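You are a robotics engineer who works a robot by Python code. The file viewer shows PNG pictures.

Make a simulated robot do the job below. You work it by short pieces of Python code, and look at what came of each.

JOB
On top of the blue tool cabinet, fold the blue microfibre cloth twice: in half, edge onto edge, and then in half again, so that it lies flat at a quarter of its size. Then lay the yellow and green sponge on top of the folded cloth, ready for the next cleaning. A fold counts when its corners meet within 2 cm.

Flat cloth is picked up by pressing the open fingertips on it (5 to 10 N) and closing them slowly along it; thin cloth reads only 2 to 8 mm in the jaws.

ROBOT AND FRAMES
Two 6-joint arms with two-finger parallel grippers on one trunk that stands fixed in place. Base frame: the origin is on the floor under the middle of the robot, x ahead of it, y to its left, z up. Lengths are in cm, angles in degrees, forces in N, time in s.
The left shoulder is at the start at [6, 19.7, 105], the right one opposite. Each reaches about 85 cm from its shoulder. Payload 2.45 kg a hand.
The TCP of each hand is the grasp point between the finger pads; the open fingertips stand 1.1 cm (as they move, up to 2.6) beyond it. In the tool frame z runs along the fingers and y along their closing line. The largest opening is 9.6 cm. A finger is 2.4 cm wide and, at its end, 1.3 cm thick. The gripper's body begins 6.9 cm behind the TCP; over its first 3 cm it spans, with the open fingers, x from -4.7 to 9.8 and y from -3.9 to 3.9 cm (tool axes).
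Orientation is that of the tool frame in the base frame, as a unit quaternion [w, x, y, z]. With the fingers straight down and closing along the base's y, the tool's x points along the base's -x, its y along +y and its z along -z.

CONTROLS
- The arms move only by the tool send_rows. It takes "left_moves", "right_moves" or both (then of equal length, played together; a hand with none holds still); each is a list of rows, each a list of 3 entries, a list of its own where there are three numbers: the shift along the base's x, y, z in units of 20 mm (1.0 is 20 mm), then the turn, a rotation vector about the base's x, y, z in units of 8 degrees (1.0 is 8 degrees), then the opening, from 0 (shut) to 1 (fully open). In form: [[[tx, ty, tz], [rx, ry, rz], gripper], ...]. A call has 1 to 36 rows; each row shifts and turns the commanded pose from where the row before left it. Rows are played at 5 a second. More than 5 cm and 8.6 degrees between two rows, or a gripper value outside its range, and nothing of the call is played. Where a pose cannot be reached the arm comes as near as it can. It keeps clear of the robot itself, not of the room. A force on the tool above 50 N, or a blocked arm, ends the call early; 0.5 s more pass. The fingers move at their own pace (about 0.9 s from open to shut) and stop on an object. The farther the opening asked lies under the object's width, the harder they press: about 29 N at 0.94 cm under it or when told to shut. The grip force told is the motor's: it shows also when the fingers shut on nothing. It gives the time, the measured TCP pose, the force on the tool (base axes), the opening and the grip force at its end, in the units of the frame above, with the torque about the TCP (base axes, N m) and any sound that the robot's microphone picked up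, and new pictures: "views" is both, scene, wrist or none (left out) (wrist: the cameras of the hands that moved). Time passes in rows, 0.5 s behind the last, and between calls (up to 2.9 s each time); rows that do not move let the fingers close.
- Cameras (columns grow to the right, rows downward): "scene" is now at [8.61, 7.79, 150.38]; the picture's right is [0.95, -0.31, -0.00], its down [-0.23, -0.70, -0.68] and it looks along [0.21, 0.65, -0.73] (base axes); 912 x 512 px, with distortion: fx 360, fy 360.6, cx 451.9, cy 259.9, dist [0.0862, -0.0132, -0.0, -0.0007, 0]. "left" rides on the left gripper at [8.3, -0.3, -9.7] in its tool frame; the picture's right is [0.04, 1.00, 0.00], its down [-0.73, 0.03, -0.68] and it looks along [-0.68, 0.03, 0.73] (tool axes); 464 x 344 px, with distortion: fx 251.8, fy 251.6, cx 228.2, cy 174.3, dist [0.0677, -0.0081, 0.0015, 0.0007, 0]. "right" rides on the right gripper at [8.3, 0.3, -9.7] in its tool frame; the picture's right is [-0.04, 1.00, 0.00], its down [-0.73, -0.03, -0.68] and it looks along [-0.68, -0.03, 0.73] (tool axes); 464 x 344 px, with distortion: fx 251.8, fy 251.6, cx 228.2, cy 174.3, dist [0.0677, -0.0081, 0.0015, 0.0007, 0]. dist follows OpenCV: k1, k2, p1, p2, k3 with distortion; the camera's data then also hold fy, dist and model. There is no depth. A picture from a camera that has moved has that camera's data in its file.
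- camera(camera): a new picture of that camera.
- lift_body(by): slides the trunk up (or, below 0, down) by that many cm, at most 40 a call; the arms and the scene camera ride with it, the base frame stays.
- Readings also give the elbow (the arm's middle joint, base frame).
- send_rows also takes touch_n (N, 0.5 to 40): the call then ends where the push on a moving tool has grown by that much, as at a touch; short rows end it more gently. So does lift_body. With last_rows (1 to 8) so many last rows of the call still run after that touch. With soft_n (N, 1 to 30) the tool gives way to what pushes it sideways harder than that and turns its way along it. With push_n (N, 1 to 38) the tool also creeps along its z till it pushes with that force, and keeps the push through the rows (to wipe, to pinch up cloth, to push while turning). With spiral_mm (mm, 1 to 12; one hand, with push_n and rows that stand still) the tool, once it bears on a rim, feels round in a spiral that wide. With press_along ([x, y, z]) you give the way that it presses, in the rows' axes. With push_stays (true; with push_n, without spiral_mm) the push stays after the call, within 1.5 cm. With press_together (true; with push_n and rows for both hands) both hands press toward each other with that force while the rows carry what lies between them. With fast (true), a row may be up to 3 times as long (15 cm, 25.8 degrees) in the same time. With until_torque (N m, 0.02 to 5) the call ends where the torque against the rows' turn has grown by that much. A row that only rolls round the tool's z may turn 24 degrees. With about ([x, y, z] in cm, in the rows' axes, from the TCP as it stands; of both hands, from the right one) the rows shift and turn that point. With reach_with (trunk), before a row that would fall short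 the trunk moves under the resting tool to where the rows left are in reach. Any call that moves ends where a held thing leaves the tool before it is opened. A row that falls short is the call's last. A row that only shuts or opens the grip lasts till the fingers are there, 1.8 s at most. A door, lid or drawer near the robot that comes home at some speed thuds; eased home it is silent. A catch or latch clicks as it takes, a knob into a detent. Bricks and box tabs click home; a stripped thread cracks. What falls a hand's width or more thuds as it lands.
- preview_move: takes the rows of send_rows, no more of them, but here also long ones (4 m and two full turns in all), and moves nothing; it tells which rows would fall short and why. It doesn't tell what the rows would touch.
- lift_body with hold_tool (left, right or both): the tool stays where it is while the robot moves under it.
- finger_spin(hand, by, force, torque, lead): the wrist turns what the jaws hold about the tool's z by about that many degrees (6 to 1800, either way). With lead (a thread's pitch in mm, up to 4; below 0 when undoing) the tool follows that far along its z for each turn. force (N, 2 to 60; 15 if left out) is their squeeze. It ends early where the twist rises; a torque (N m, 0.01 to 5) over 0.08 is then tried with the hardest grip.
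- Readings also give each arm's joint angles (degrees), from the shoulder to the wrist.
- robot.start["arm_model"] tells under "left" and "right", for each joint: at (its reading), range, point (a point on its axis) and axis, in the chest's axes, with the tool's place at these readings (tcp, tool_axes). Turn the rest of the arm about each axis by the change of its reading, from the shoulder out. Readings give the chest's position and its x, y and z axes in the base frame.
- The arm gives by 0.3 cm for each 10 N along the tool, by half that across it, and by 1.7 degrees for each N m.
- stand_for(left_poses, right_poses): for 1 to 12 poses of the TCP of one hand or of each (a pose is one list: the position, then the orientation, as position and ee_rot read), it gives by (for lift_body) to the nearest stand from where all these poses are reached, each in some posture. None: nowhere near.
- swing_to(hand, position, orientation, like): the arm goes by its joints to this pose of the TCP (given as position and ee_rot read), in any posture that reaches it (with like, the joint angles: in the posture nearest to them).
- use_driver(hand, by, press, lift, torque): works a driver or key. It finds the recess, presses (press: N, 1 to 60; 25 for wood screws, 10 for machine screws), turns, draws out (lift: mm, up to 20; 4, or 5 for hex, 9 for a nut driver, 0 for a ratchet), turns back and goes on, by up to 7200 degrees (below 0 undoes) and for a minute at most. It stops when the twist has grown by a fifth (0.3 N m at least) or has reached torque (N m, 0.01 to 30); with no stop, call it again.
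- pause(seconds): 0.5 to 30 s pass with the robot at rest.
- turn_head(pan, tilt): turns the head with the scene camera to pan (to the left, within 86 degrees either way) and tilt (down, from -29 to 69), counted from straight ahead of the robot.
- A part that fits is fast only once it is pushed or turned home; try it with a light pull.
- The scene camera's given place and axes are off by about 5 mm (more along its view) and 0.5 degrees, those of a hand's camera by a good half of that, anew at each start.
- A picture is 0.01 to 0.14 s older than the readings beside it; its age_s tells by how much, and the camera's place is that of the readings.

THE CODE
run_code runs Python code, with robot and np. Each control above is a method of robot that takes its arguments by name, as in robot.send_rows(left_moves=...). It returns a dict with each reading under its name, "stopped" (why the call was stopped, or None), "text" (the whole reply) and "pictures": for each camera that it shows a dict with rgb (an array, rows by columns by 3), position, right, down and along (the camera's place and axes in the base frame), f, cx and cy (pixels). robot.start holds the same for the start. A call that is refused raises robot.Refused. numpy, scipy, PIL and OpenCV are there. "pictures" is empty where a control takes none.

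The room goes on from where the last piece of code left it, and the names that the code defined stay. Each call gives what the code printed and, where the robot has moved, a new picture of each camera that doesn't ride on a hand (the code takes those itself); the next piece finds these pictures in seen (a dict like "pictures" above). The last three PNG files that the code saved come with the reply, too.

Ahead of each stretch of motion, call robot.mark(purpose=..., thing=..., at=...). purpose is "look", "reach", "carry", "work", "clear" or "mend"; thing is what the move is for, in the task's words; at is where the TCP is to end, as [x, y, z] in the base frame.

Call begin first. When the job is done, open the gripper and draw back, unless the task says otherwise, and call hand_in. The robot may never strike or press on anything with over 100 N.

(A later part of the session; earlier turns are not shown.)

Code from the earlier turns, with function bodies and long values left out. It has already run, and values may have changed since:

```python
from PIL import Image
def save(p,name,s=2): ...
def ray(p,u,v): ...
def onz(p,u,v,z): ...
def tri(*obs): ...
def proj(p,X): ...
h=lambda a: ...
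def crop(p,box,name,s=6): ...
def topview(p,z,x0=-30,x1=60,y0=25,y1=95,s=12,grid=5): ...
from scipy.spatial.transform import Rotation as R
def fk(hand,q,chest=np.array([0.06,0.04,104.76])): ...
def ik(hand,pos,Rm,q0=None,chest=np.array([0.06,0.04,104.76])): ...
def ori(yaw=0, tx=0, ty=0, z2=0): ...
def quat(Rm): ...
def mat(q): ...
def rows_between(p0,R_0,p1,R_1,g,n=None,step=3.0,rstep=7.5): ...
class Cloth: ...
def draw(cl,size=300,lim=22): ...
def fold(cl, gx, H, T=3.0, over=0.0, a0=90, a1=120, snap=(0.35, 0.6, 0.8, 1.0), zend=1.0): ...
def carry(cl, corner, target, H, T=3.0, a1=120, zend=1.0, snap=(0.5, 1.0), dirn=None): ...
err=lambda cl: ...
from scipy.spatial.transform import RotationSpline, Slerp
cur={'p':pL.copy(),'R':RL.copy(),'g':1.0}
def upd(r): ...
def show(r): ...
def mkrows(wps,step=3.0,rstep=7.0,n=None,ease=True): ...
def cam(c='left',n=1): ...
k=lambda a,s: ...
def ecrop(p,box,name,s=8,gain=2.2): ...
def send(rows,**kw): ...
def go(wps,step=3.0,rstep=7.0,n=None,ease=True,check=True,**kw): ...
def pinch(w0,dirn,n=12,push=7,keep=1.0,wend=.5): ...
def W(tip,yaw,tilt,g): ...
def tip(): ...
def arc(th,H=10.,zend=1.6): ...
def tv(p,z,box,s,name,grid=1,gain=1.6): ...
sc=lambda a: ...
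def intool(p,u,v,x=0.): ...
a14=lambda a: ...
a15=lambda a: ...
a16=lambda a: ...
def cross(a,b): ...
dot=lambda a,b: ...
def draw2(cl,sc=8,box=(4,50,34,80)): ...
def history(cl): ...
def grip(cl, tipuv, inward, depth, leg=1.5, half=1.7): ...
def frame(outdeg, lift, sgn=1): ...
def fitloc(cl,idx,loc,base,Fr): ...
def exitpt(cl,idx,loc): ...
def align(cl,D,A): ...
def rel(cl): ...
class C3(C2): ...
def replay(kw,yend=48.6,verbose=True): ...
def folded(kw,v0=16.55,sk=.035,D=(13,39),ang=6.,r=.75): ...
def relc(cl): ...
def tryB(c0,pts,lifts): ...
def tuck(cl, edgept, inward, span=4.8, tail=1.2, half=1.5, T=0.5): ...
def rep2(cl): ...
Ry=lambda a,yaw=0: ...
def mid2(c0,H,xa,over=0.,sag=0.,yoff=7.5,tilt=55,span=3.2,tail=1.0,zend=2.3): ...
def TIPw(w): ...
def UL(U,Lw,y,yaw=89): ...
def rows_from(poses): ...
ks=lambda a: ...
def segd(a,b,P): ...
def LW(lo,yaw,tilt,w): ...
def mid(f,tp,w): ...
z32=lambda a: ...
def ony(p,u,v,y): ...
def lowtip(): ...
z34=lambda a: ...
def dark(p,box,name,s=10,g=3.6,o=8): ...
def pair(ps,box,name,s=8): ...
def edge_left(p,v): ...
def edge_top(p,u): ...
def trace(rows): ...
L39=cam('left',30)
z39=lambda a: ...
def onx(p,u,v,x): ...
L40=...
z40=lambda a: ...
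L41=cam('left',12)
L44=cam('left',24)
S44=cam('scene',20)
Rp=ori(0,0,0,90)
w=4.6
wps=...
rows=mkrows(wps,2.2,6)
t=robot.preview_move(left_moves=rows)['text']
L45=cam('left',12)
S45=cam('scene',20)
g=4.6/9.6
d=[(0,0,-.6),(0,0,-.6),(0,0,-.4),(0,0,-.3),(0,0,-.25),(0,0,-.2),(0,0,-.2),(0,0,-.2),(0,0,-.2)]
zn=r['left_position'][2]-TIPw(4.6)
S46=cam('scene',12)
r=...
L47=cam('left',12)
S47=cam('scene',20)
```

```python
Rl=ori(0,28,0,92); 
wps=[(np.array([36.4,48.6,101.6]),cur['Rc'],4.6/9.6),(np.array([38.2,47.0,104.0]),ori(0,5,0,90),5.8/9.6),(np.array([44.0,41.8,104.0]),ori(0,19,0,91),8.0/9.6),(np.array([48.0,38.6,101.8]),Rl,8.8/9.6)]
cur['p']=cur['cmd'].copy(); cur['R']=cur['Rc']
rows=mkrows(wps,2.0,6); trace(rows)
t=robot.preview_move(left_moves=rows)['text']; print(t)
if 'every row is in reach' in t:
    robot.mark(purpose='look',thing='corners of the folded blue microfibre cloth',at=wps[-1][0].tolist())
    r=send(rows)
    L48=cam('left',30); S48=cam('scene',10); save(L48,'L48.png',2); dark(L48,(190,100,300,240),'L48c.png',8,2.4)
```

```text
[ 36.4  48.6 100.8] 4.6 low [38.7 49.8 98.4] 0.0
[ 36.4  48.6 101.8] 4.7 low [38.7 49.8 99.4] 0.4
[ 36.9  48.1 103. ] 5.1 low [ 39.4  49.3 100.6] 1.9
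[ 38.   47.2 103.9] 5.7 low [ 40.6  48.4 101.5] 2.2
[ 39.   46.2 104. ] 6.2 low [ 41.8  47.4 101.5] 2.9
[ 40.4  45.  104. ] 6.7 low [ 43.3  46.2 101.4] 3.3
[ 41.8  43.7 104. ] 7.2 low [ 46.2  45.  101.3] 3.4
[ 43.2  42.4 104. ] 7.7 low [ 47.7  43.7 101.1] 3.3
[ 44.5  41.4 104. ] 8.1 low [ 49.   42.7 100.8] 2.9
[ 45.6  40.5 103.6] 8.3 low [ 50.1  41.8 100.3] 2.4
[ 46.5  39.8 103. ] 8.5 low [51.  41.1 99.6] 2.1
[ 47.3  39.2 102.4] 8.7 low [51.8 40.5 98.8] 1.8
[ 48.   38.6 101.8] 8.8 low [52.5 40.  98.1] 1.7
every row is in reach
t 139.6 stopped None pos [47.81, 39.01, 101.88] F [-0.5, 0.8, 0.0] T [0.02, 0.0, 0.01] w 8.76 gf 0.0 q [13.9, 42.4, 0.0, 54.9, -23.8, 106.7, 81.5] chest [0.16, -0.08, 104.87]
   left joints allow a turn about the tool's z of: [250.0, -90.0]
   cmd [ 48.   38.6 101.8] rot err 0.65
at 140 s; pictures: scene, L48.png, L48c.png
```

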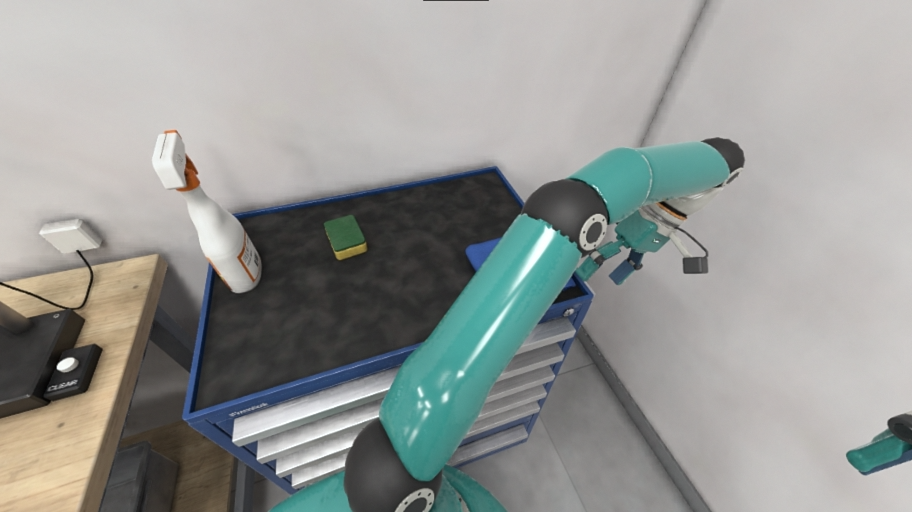

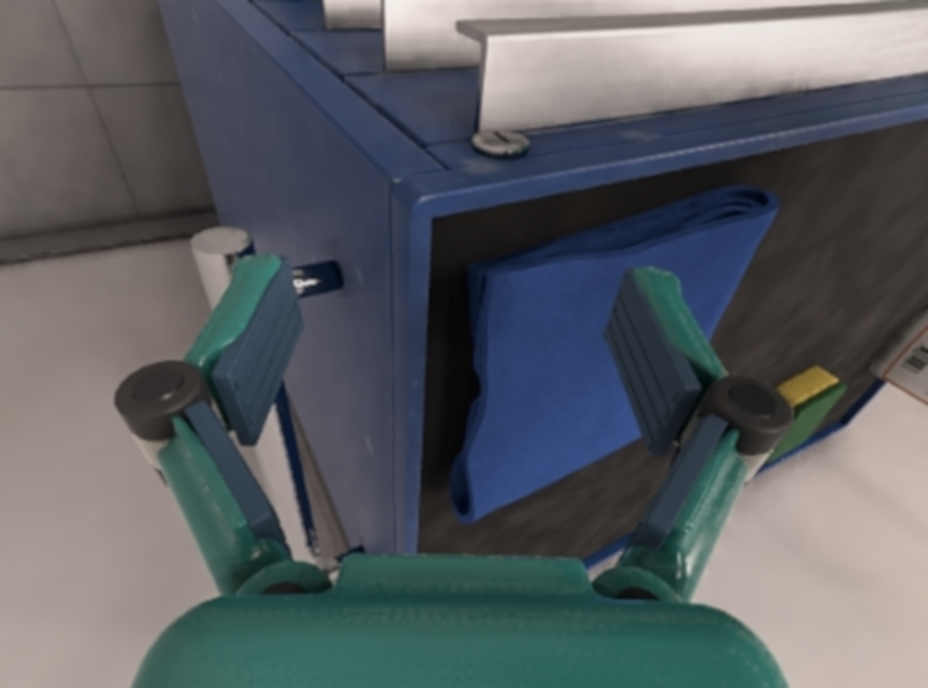

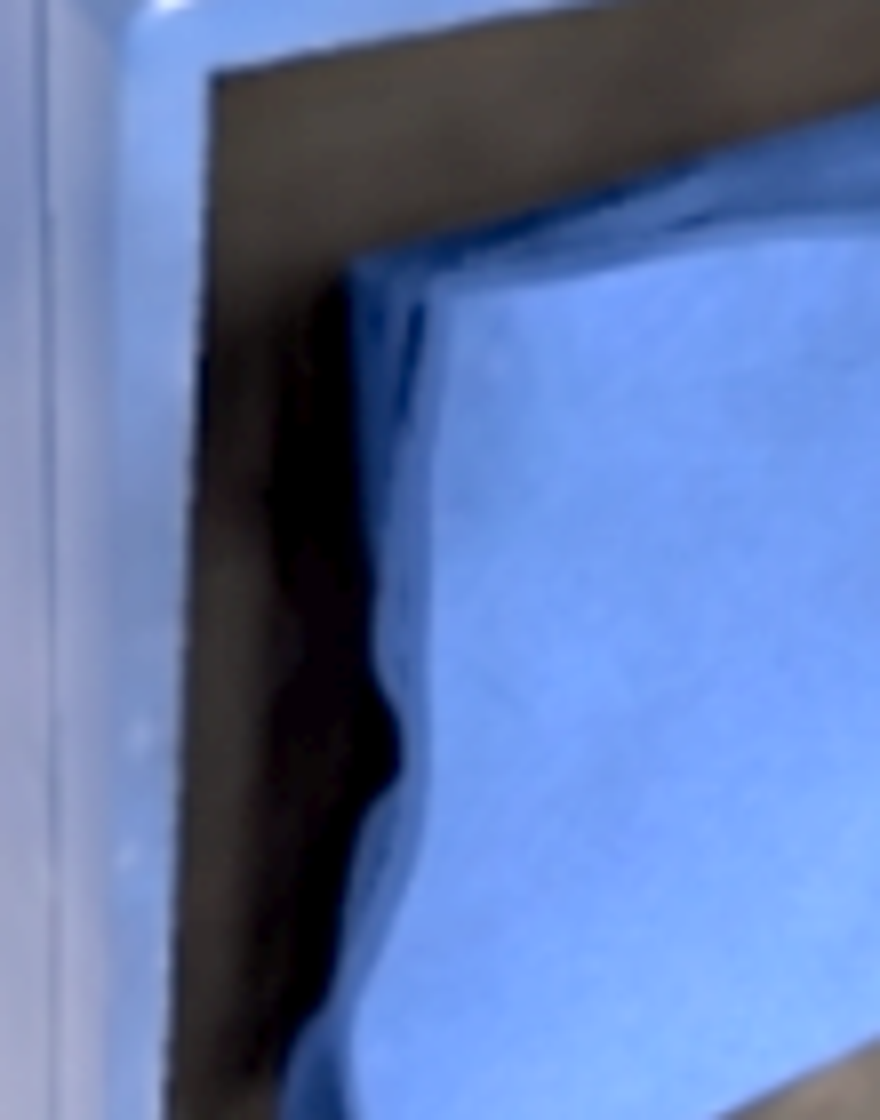

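```python
L48=cam('left',60)
def lum(p,box,name,s,lo,hi,gam=.8):
    a=p['rgb'][box[1]:box[3],box[0]:box[2]].astype(float); b=np.clip((a[...,2]*.6+a[...,1]*.4-lo)/(hi-lo),0,1)**gam*255
    Image.fromarray(b.astype('u1')).resize((a.shape[1]*s,a.shape[0]*s),Image.BICUBIC).save(name)
lum(L48,(225,120,270,175),'L48c.png',20,15,110)
lum(L48,(210,180,260,270),'L48q.png',12,5,110,.55)
print('lip',onz(L48,*k((432,218),2),96.9), L48['position'])
print('A bottom',onz(L48,190+345/8-.5,100+265/8-.5,96.0))
print('D top',[onz(L48,190+447/8-.5,100+295/8-.5,z) for z in (97.2,97.5,97.8)])
ks47=(465+(1255-700)/5-.5,225+297/5-.5)
S47c=dict(S47); S47c['position']=np.array(S47['position'])+np.array([1.3,.0,0])
print(tri((L48,190+447/8-.5,100+295/8-.5),(S47c,*ks47)))
```

```text
lip [46.2  38.78 96.9 ] [ 53.24  31.07 110.26]
A bottom [44.15 41.59 96.  ]
D top [array([43.75, 41.31, 97.2 ]), array([43.97, 41.07, 97.5 ]), array([44.19, 40.84, 97.8 ])]
(array([44.53, 40.62, 98.34]), [np.float64(0.1649766441018269), np.float64(0.16497664410183013)])
at 140 s; pictures: L48c.png, L48q.png
```

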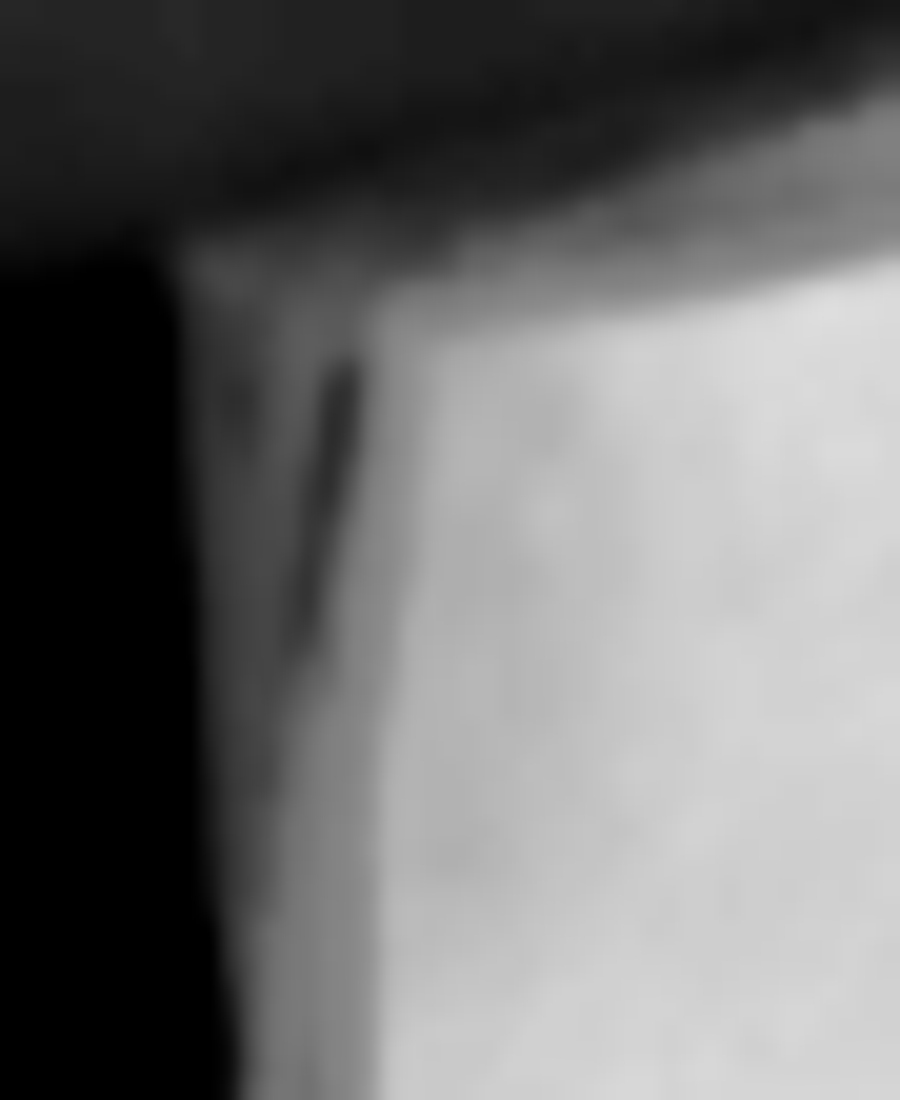

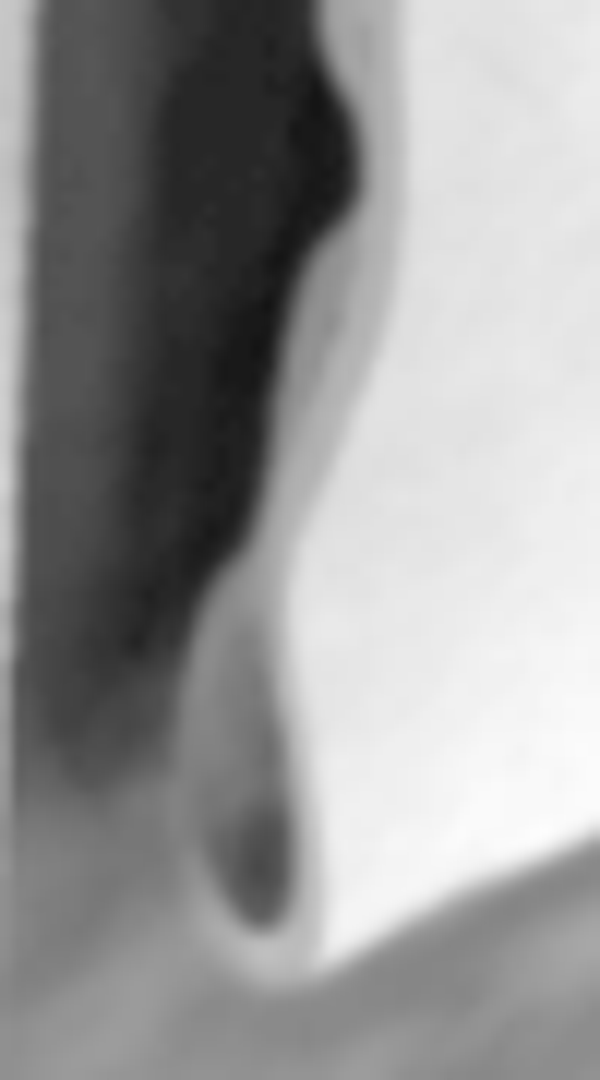

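```python
z48=lambda a:(225+(a[0]+.5)/20-.5,120+(a[1]+.5)/20-.5)
for nm,a,zs in [('A bot',(175,245),(96.0,)),('B mid',(280,280),(96.5,96.8,97.1)),('D bot',(372,290),(97.0,97.3,97.6)),('D top',(432,335),(97.4,97.7,98)),('C? mid',(310,700),(96.9,97.2,97.5,97.8))]:
    print(nm,[onz(L48,*z48(a),z) for z in zs])
print('L41 lip',onz(L41,*z40((280,625)),96.9),'B',onz(L41,*z40((395,655)),96.7),'C',onz(L41,*z40((400,722)),97.05),'D',onz(L41,*z40((590,500)),97.4))
a=L48['rgb'][128:190,230:252].astype(float); b=a[...,2]*.6+a[...,1]*.4
np.set_printoptions(linewidth=200); print(b.round().astype(int)[::1])
```

```text
A bot [array([44.09, 41.53, 96.  ])]
B mid [array([43.92, 41.43, 96.5 ]), array([44.13, 41.21, 96.8 ]), array([44.33, 40.98, 97.1 ])]
D bot [array([43.84, 41.2 , 97.  ]), array([44.06, 40.97, 97.3 ]), array([44.27, 40.74, 97.6 ])]
D top [array([43.83, 41.16, 97.4 ]), array([44.05, 40.92, 97.7 ]), array([44.27, 40.69, 98.  ])]
C? mid [array([43.81, 43.2 , 96.9 ]), array([44.02, 42.93, 97.2 ]), array([44.23, 42.66, 97.5 ]), array([44.44, 42.38, 97.8 ])]
L41 lip [46.24 38.88 96.9 ] B [45.38 39.29 96.7 ] C [45.36 39.6  97.05] D [44.57 37.52 97.4 ]
[[21 21 21 ... 22 23 23]
 [20 20 20 ... 23 24 24]
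 [19 19 19 ... 27 28 29]
 ...
 [ 9  9  8 ... 89 89 88]
 [ 9  9  9 ... 89 89 89]
 [ 9  9  9 ... 89 89 90]]
at 140 s; pictures: none, as the robot has not moved
```

```python
import cv2
from PIL import ImageDraw
def sideview(p,xf,yr,zr,s,name,lo=5,hi=115,gam=.6):
    ys=np.arange(yr[0],yr[1],1/s); zs=np.arange(zr[1],zr[0],-1/s); Y,Z=np.meshgrid(ys,zs); X=xf(Y)
    uv=proj(p,np.stack([X,Y,Z],-1).reshape(-1,3)).reshape(*Y.shape,2).astype('f4')
    a=p['rgb'].astype('f4'); b=cv2.remap(a[...,2]*.6+a[...,1]*.4,uv[...,0],uv[...,1],cv2.INTER_CUBIC)
    im=Image.fromarray((np.clip((b-lo)/(hi-lo),0,1)**gam*255).astype('u1')).convert('RGB'); dr=ImageDraw.Draw(im)
    for y in range(int(np.ceil(yr[0])),int(yr[1])+1): dr.line([((y-yr[0])*s,0),((y-yr[0])*s,10)],fill='yellow'); dr.text(((y-yr[0])*s+2,10),str(y),fill='yellow')
    for z in range(int(np.ceil(zr[0])),int(zr[1])+1): dr.line([(0,(zr[1]-z)*s),(14,(zr[1]-z)*s)],fill='yellow'); dr.text((16,(zr[1]-z)*s-5),str(z),fill='yellow')
    im.save(name); return im
a=sideview(L48,lambda Y:44.1+0*Y,(39,57),(95,102),70,'sv48.png')
b=sideview(L39,lambda Y:45.2+(Y-39.6)*.08,(37,55),(95,102),70,'sv39.png')
# right edge of the top layer from the view above (L47) and from L48
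for uv in [(40,0),(100,145),(150,255),(195,330),(195,400),(210,452)]:
    print(uv,[onz(L47,*k(uv,2),z) for z in (98,99,100)])
```

```text
(40, 0) [array([44.47, 42.93, 98.  ]), array([43.82, 42.74, 99.  ]), array([ 43.16,  42.55, 100.  ])]
(100, 145) [array([44.59, 45.56, 98.  ]), array([43.92, 45.15, 99.  ]), array([ 43.26,  44.73, 100.  ])]
(150, 255) [array([44.56, 48.39, 98.  ]), array([43.9 , 47.74, 99.  ]), array([ 43.24,  47.08, 100.  ])]
(195, 330) [array([44.2 , 50.97, 98.  ]), array([43.57, 50.1 , 99.  ]), array([ 42.94,  49.22, 100.  ])]
(195, 400) [array([45.13, 54.14, 98.  ]), array([44.42, 53.  , 99.  ]), array([ 43.71,  51.85, 100.  ])]
(210, 452) [array([45.44, 57.09, 98.  ]), array([44.7, 55.7, 99. ]), array([ 43.97,  54.3 , 100.  ])]
at 140 s; pictures: sv48.png, sv39.png
```

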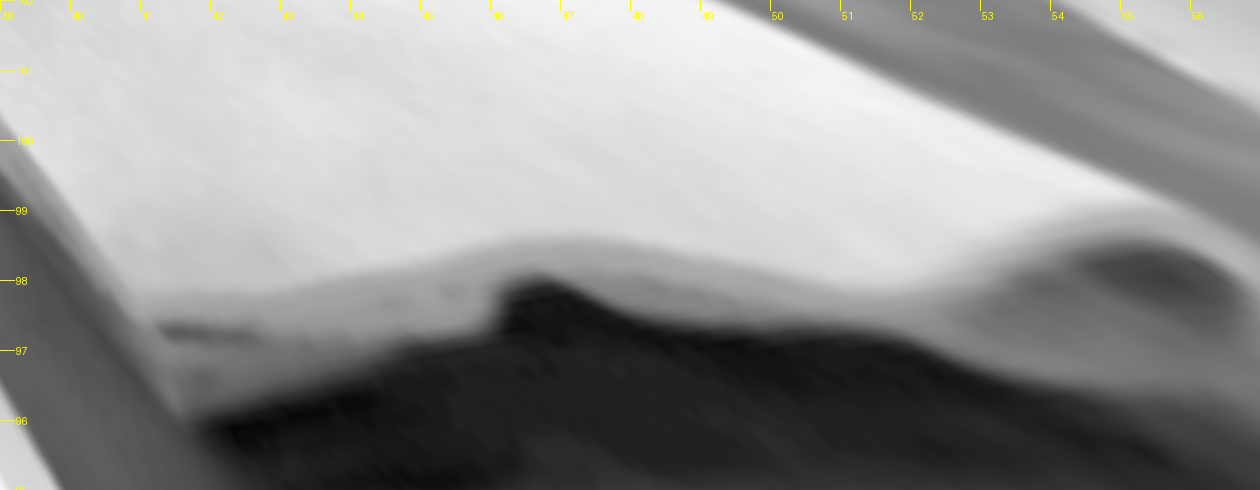

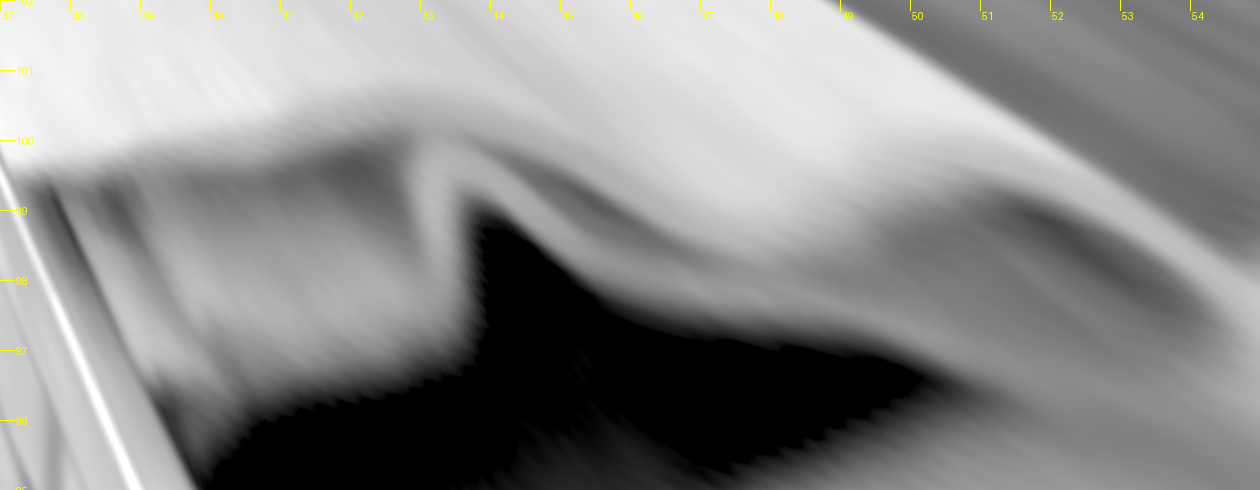

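```python
w=8.8; g=w/9.6; Rl=cur['Rc']
def upad(p): return np.array(p,float)-w/2*Rl[:,1]-TIPw(w)*Rl[:,2]
r=cur['r']; Rm=mat(r['left_ee_rot']); now=np.array(r['left_position'])+w/2*Rm[:,1]+TIPw(w)*Rm[:,2]; print('pad now',now, 'cmd',cur['cmd']+w/2*Rl[:,1]+TIPw(w)*Rl[:,2])
off=np.array([.15,-.3,0])
Rl=ori(0,25,0,91)
wps=[(upad(np.array([43.4,43.5,101.9])+off),Rl,g),(upad(np.array([43.45,46.7,99.6])+off),Rl,g)]
cur['p']=cur['cmd'].copy(); cur['R']=cur['Rc']
rows=mkrows(wps,1.8,6); trace(rows)
t=robot.preview_move(left_moves=rows+[[[0,0,-1.3],[0,0,0],g]])['text']; print(t)
if 'every row is in reach' in t:
    robot.mark(purpose='reach',thing='ruck at the edge of the folded blue microfibre cloth',at=wps[-1][0].tolist())
    r=send(rows)
    L49=cam('left',40); save(L49,'L49.png',2); sideview(L49,lambda Y:44.1+0*Y,(39,57),(95,102),70,'sv49.png')
```

```text
pad now [ 43.27  38.84 102.75] cmd [ 43.46  38.44 102.62]
[ 48.   39.6 101.8] 8.8 low [52.5 40.9 98.2] 0.6
[ 48.1  40.8 101.7] 8.8 low [52.6 42.1 98.1] 0.8
[ 48.1  42.2 101.5] 8.8 low [52.7 43.5 98. ] 1.0
[ 48.1  43.6 101.2] 8.8 low [52.8 44.9 97.8] 0.8
[ 48.2  44.9 100.5] 8.8 low [52.8 46.2 97.1] 0.0
[48.2 45.8 99.7] 8.8 low [52.9 47.1 96.3] 0.0
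[48.2 46.5 99. ] 8.8 low [52.9 47.8 95.6] 0.0
every row is in reach
t 141.6 stopped None pos [48.12, 46.77, 99.04] F [-0.1, -0.2, -0.3] T [-0.04, -0.03, -0.01] w 8.76 gf 0.0 q [21.9, 47.2, 0.0, 44.8, -26.9, 104.8, 70.8] chest [0.15, -0.08, 104.87]
   left joints allow a turn about the tool's z of: [240.0, -100.0]
   cmd [48.18 46.48 99.02] rot err 0.56
at 142 s; pictures: scene, L49.png, sv49.png
```

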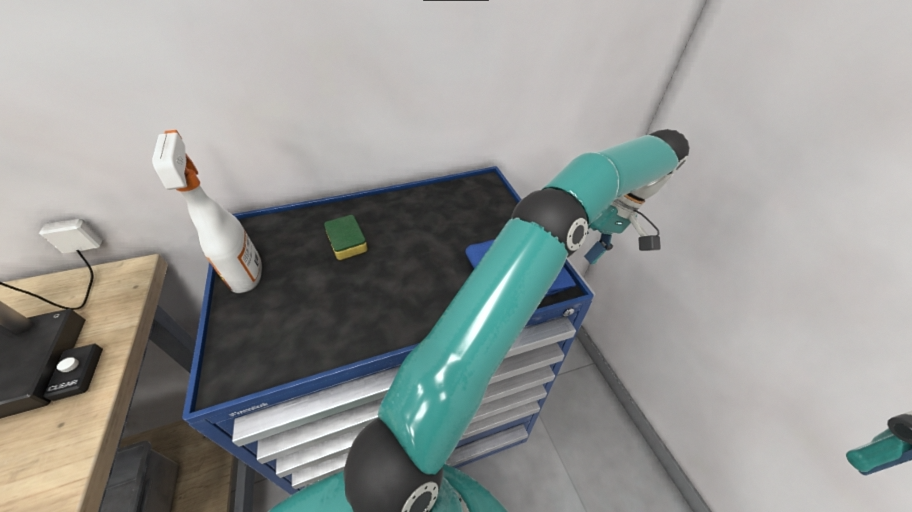

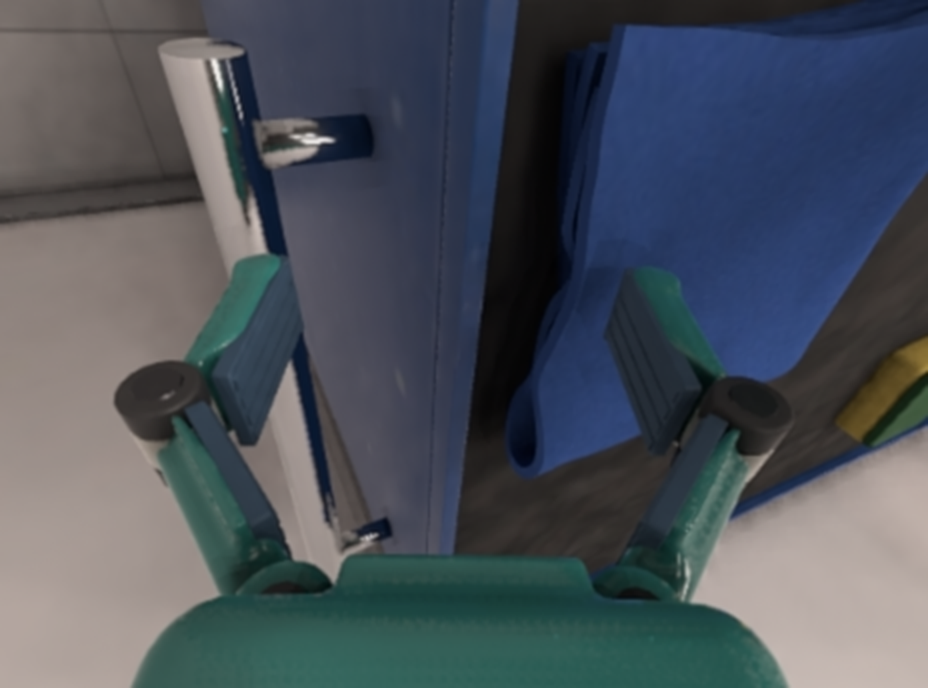

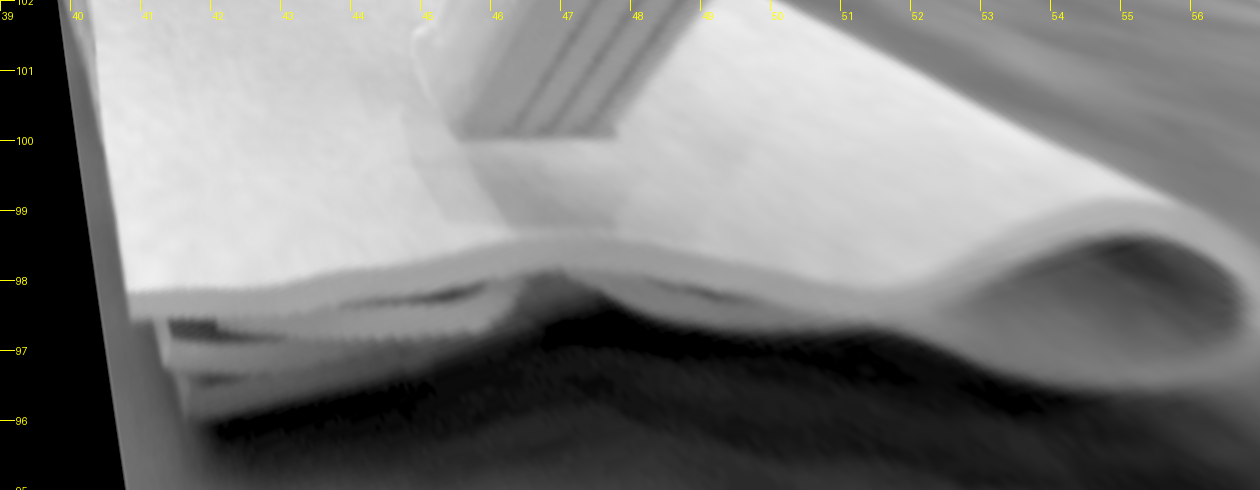

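```python
L49=cam('left',60)
lum(L49,(270,0,330,80),'L49c.png',14,15,110)
lum(L49,(260,80,320,180),'L49d.png',11,10,110)
sideview(L49,lambda Y:44.1+0*Y,(40,49),(95.5,99.5),140,'sv49.png')
```

```text
at 142 s; pictures: L49c.png, L49d.png, sv49.png
```

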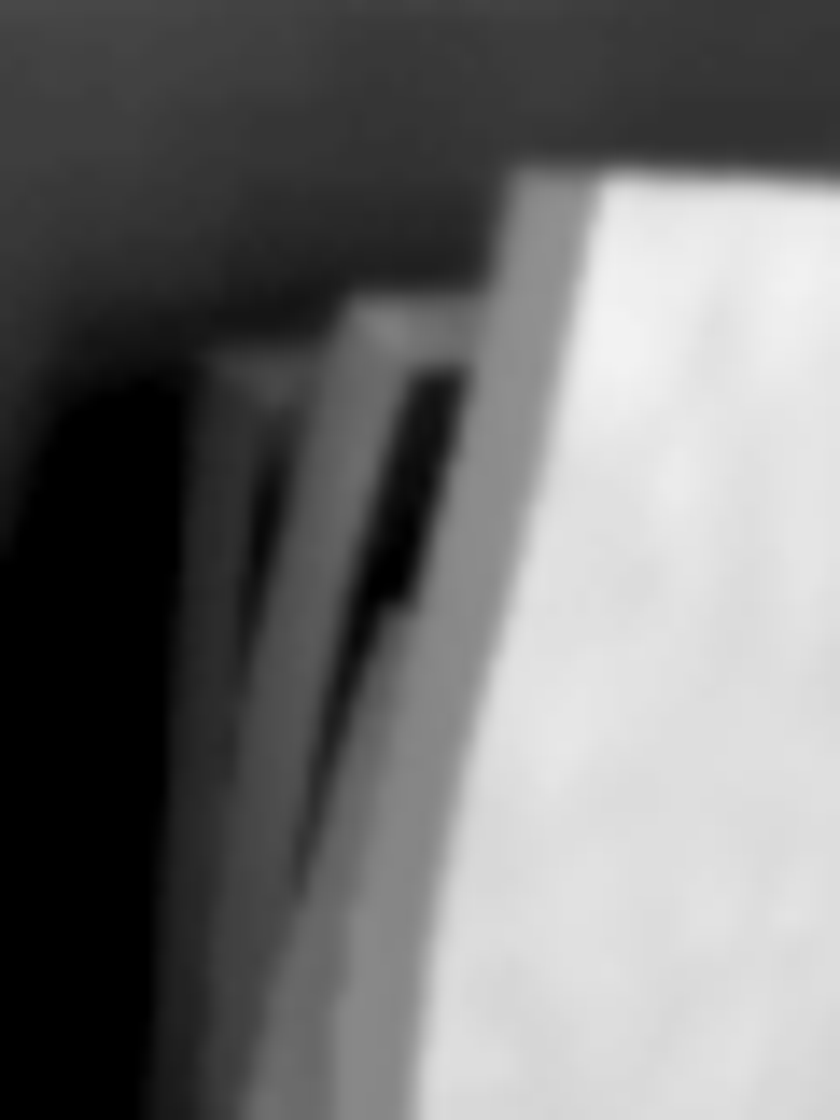

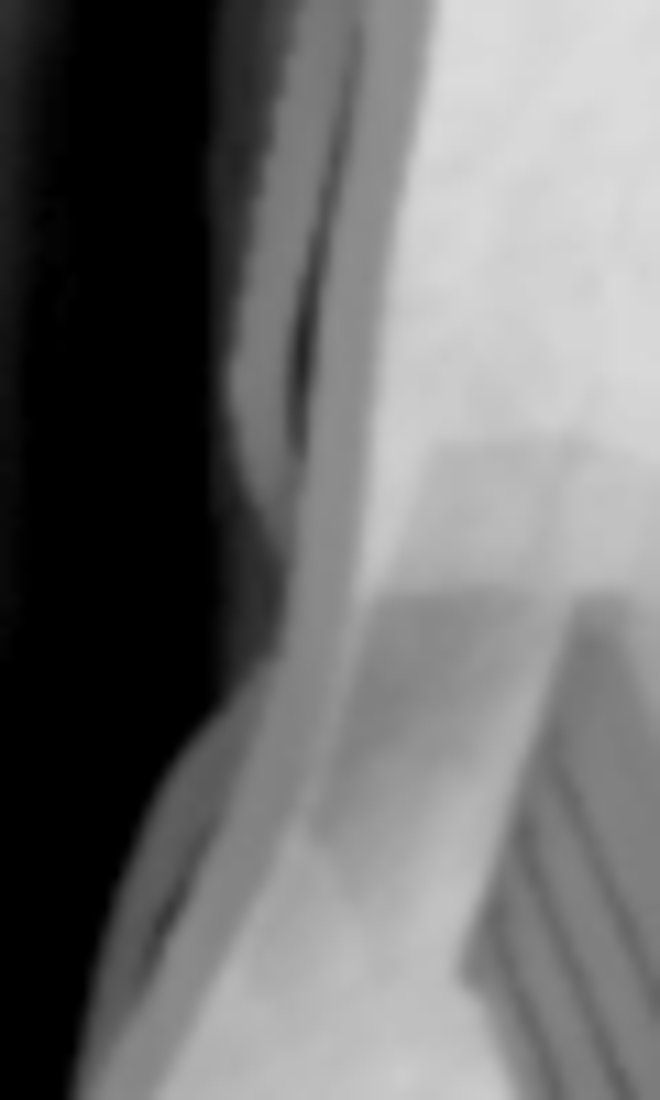

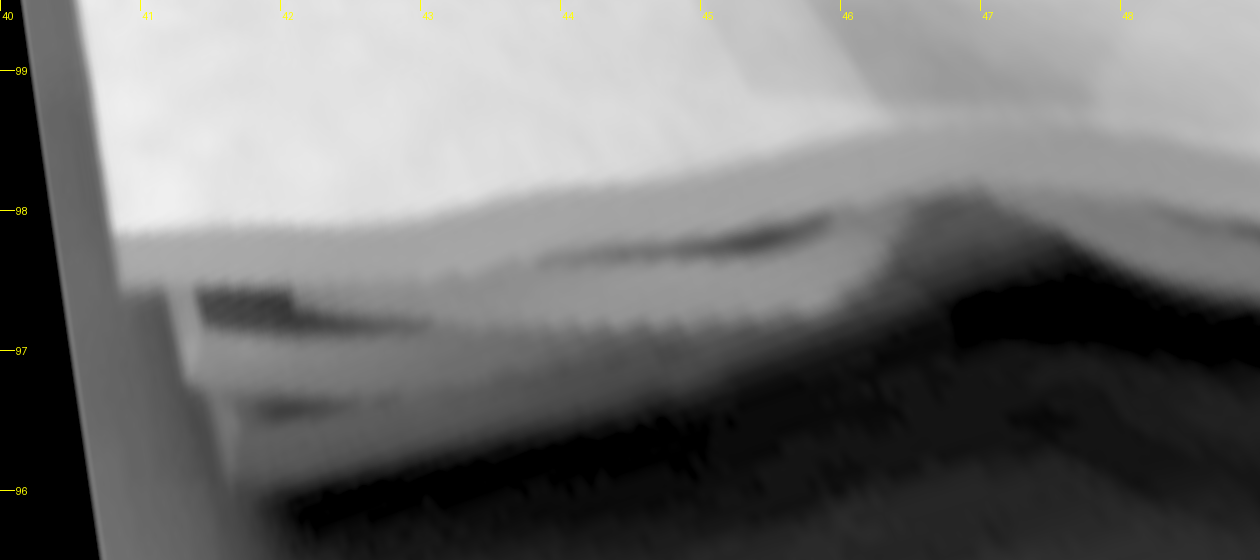

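```python
zc=lambda a:(270+(a[0]+.5)/14-.5,(a[1]+.5)/14-.5); zd=lambda a:(260+(a[0]+.5)/11-.5,80+(a[1]+.5)/11-.5)
for a in [(195,355),(180,600),(162,850),(145,1110)]: print(onz(L49,*zc(a),96.0))
for a in [(215,10),(208,200),(215,450),(220,690)]: print(onz(L49,*zd(a),96.0))
print('L48',[onz(L48,*z48(a),96.0) for a in [(175,245),(190,550),(205,850)]])
for nm,p,O,Q in [('L40',L40,(800,540),(497,541)),('L44',L44,(835,503),(515,508)),('L47',L47,(675,450),(205,450))]:
    print(nm,onz(p,*k(O,2),98.3),onz(p,*k(Q,2),99.3))
print('Q tri',tri((L47,*k((205,450),2)),(L49,*k((535,472),2))), tri((L48,*k((472,520),2)),(L49,*k((535,472),2))))
tv(L47,98.5,(25,48,40,60),42,'t47.png'); tv(L49,98,(25,48,40,60),42,'t49.png')
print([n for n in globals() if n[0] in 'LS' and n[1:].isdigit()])
```

```text
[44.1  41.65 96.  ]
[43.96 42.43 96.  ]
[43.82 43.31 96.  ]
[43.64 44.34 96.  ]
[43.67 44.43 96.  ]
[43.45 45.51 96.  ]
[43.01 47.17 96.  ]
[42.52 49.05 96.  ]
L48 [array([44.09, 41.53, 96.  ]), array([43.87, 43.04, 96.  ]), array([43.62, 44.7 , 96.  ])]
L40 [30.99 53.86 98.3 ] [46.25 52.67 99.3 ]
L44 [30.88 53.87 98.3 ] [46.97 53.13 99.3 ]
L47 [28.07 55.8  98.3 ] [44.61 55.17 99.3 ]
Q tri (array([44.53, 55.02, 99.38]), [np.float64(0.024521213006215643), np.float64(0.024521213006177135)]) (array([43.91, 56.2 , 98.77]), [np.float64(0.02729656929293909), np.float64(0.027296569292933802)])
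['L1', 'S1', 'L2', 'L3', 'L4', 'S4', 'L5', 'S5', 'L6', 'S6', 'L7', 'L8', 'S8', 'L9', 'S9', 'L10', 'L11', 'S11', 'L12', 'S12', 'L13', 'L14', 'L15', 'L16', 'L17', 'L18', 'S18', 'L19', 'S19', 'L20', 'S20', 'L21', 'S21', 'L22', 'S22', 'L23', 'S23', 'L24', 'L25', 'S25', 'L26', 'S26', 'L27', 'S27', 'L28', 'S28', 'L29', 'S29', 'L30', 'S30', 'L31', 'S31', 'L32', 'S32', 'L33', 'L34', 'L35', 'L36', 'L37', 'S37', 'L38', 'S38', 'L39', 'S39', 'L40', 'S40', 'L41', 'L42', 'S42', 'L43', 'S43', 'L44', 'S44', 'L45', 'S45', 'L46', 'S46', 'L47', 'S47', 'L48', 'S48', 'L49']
at 142 s; pictures: t47.png, t49.png
```

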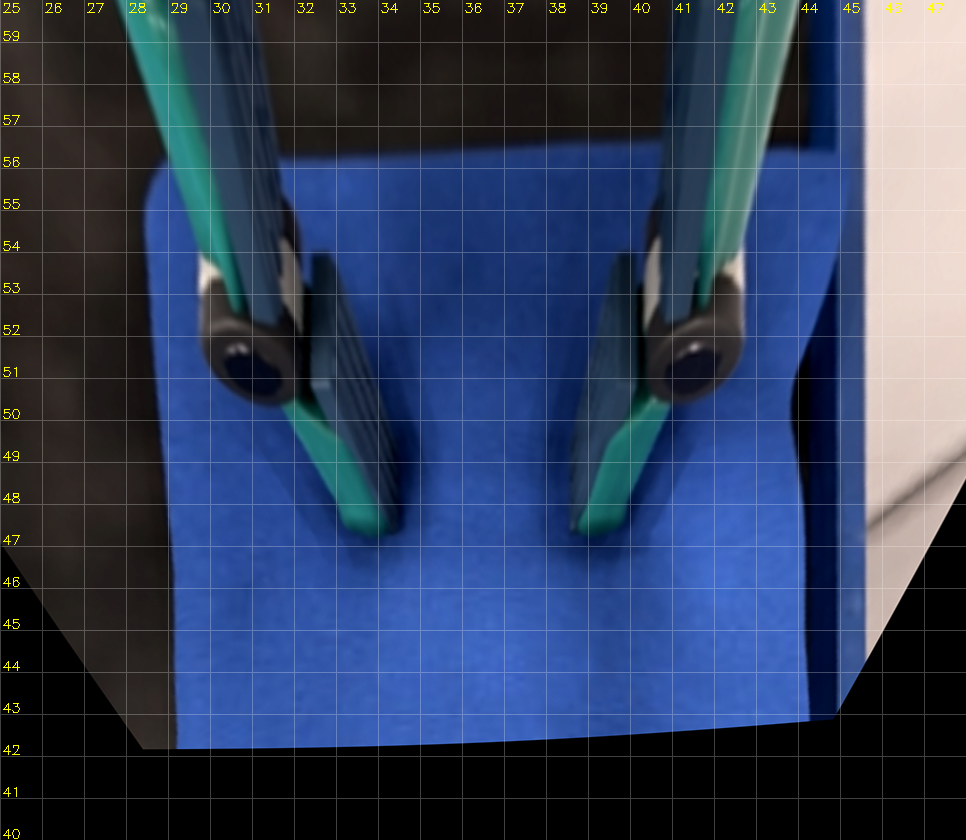

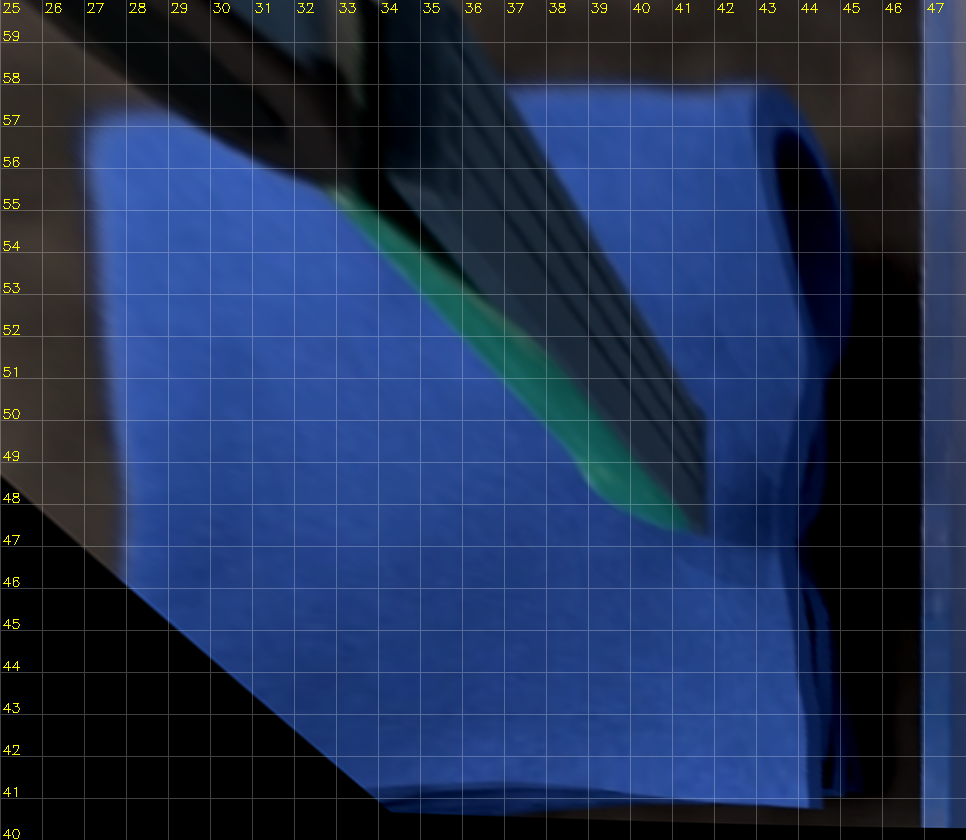

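```python
q0=np.array(cur['r']['left_joint angles']); ch=np.array([0.15,-0.08,104.87])
CR=np.array([[.04,1,0],[-.73,.03,-.68],[-.68,.03,.73]]); res=[]
a=L49['rgb'].astype(int)
mask=np.zeros((344,464),'u1')
for poly in [[(112,124),(146,124),(153,165),(128,225),(150,280),(165,278),(295,278),(310,280),(325,228),(302,165),(313,130),(342,132),(365,185),(398,195),(396,220),(350,300),(400,344),(60,344),(105,300),(55,200),(62,180),(92,175)]]:
    pass
cv2.fillPoly(mask,[np.array([(112,124),(146,124),(153,165),(128,225),(150,280),(105,300),(55,200),(62,180),(92,175)]),np.array([(310,280),(325,228),(302,165),(313,130),(342,132),(365,185),(398,195),(396,220),(350,300)]),np.array([(60,344),(105,295),(165,276),(295,276),(355,295),(400,344)])],1)
T=np.array([[42.7,55.6,96.4],[42.9,52,96.2],[44.5,56,98.3]])
for yaw in (80,91,105,120):
 for tilt in (5,15,25):
  for pit in (0,15,30):
   Rm=ori(0,tilt,0,yaw)@R.from_euler('y',-pit,degrees=True).as_matrix()
   for x in (50,52,54,56):
    for y in (47,50,53,56):
     for z in (94,96,98,100):
      P=np.array([x,y,z],float); c=P+Rm@np.array([8.3,-.3,-9.7]); ratio=(c[2]-96.2)/(c[0]-42.7)
      if ratio>.45 or ratio<.27: continue
      d=(T-c)@Rm@CR.T; uv=np.c_[228+252*d[:,0]/d[:,2],174+252*d[:,1]/d[:,2]].astype(int)
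      if (uv<8).any() or (uv[:,0]>455).any() or (uv[:,1]>335).any() or mask[uv[:,1],uv[:,0]].any(): continue
      pts=np.array([P+Rm@np.array([xx,s*yy,zz]) for xx in(-1.4,1.4) for s in(-1,1) for yy,zz in((4.4,1.5),(5.7,1.2),(7.2,-2.5))]+[P+Rm@np.array([xx,yy,-6.9]) for xx in(-4.7,9.8) for yy in(-3.9,3.9)])
      if ((pts[:,0]<48.3)&(pts[:,2]<98.3)).any() or ((pts[:,0]<45.5)&(pts[:,2]<100)).any() or pts[:,2].min()<91: continue
      cost=np.linalg.norm(P-cur['cmd'])/2.5+np.degrees(R.from_matrix(Rm@cur['Rc'].T).magnitude())/7
      res.append((cost,yaw,tilt,pit,x,y,z,ratio,np.linalg.norm(c-T[0]),uv[0].tolist()))
res.sort(); n=0
for e in res[:150]:
    Rm=ori(0,e[2],0,e[1])@R.from_euler('y',-e[3],degrees=True).as_matrix(); q,err=ik('left',np.array(e[4:7],float),Rm,q0,ch)
    if err<.05 and q[3]>15 and abs(q[5])<112: print(np.round(e[:9],2),e[9],q.round(0)); n+=1
    if n>11: break
```

```text
[ 6.5  80.   25.   15.   56.   47.   96.    0.42 25.21] [383, 153] [ 15.  63.   0.  25. -44. 102.  60.]
[ 6.55 91.   15.   15.   56.   50.   94.    0.3  22.89] [405, 201] [ 20.  59.   0.  32. -38.  92.  72.]
[ 7.09 80.   15.   15.   56.   47.   94.    0.35 24.07] [418, 199] [ 17.  50.   0.  51. -40.  82.  71.]
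[ 7.29 91.    5.   15.   56.   47.   94.    0.34 24.41] [391, 244] [ 18.  45.   0.  61. -37.  72.  84.]
[  7.37 120.    15.    30.    54.    47.    98.     0.31  26.66] [270, 179] [ 15.  64.   0.  21. -46. 110.  96.]
[  7.46 105.     5.     0.    56.    50.    94.     0.45  22.45] [383, 274] [ 26.  54.   0.  35. -19.  87.  80.]
[ 7.54 91.    5.   15.   56.   50.   94.    0.34 22.14] [417, 232] [ 21.  47.   0.  55. -36.  74.  80.]
[ 7.74 91.   25.   30.   56.   50.   98.    0.35 24.1 ] [364, 110] [ 14.  65.   0.  22. -55. 103.  66.]
[ 7.8  91.   25.   30.   54.   53.   98.    0.41 20.64] [365, 97] [ 17.  58.   0.  34. -55.  97.  69.]
[ 7.97 91.   15.   30.   56.   50.   98.    0.39 23.75] [380, 134] [ 15.  51.   0.  48. -52.  86.  81.]
[  8.18 120.     5.    30.    54.    47.   100.     0.45  27.03] [273, 169] [ 13.  49.   0.  48. -46.  95. 110.]
[ 8.31 80.   25.   30.   56.   47.   98.    0.42 25.24] [375, 107] [ 11.  51.   0.  52. -56.  89.  73.]
at 142 s; pictures: none, as the robot has not moved
```

```python
Rm=ori(0,21,0,86)@R.from_euler('y',-16,degrees=True).as_matrix(); P=np.array([56,47.2,95.4])
c=P+Rm@np.array([8.3,-.3,-9.7]); d=(T-c)@Rm@CR.T; print(c,(c[2]-96.2)/(c[0]-42.7),np.c_[228+252*d[:,0]/d[:,2],174+252*d[:,1]/d[:,2]].round())
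sl=Slerp([0,1],R.from_matrix(np.array([cur['Rc'],Rm])))
wps=[(np.array([53.6,46.8,98.7]),sl([.55]).as_matrix()[0],8.2/9.6),(P,Rm,8.0/9.6)]
cur['p']=cur['cmd'].copy(); cur['R']=cur['Rc']
rows=mkrows(wps,1.8,6)
p=cur['cmd'].copy(); Rq=cur['Rc']
for r_ in rows:
    p=p+2*np.array(r_[0]); Rq=R.from_rotvec(np.array(r_[1])*8,degrees=True).as_matrix()@Rq; w=r_[2]*9.6
    print(p.round(1),'finger tip back',(p+Rq@np.array([0,w/2+1.3,1.3])).round(1),'knuckle',(p+Rq@np.array([0,w/2+2.8,-2.5])).round(1))
t=robot.preview_move(left_moves=rows)['text']; print(t)
```

```text
[ 58.05  36.38 101.86] 0.368788610520912 [[380. 177.]
 [400. 152.]
 [374. 205.]]
[49.2 46.5 99. ] finger tip back [ 43.5  46.5 100.2] knuckle [ 43.8  46.4 104.3]
[50.4 46.6 99. ] finger tip back [ 44.8  46.6 100.1] knuckle [ 45.   46.4 104.2]
[51.8 46.6 98.9] finger tip back [46.2 46.8 99.9] knuckle [ 46.3  46.5 104. ]
[53.1 46.8 98.8] finger tip back [47.6 47.  99.7] knuckle [ 47.7  46.5 103.8]
[54.2 46.9 98.4] finger tip back [48.7 47.3 99.3] knuckle [ 48.8  46.6 103.3]
[55.  47.  97.5] finger tip back [49.6 47.5 98.3] knuckle [ 49.6  46.7 102.3]
[55.6 47.1 96.4] finger tip back [50.2 47.8 97.1] knuckle [ 50.1  46.8 101.1]
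[56.  47.2 95.4] finger tip back [50.6 47.9 96.1] knuckle [ 50.5  46.9 100.1]
every row is in reach
at 142 s; pictures: scene
```

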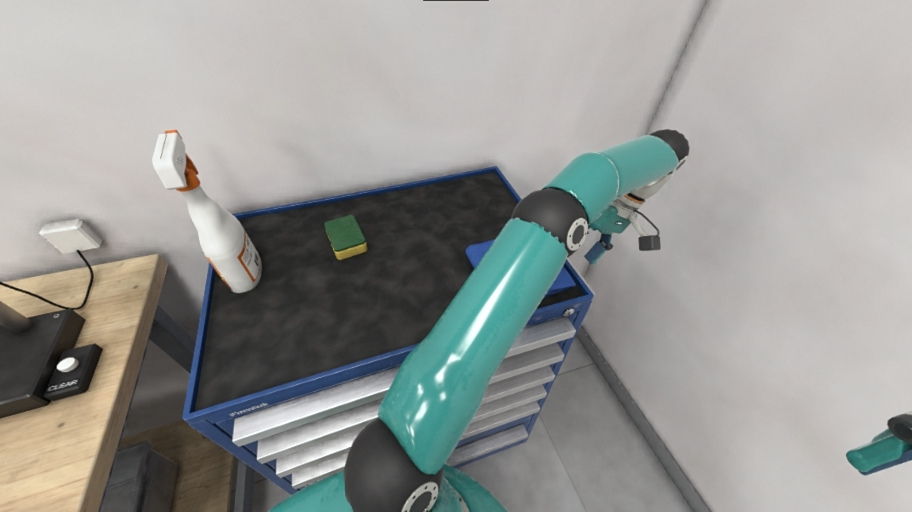

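```python
wps=[(np.array([53.6,46.8,98.9]),sl([.55]).as_matrix()[0],7.6/9.6),(P,Rm,5.2/9.6)]
cur['p']=cur['cmd'].copy(); cur['R']=cur['Rc']
rows=mkrows(wps,1.8,6)
robot.mark(purpose='look',thing='far corners of the folded blue microfibre cloth',at=P.tolist())
r=send(rows)
L50=cam('left',80); save(L50,'L50.png',2); sideview(L50,lambda Y:43.5+0*Y,(39,59),(94.5,101),64,'sv50.png',3,115,.45)
```

```text
t 143.2 stopped None pos [53.25, 47.14, 98.71] F [-0.2, -0.6, 0.2] T [0.02, -0.01, -0.01] w 7.04 gf 0.0 q [17.6, 61.6, 0.0, 17.6, -36.3, 111.8, 63.3] chest [0.17, -0.0, 104.67]
   left hand out of reach, approached as far as the arm can: row 5 (row 5: the arm is stretched; short by 1.0 cm and 2.0 degrees)
   left joints allow a turn about the tool's z of: [230.0, -110.0]
   cmd [56.  47.2 95.4] rot err 9.44
at 143 s; pictures: scene, L50.png, sv50.png
```

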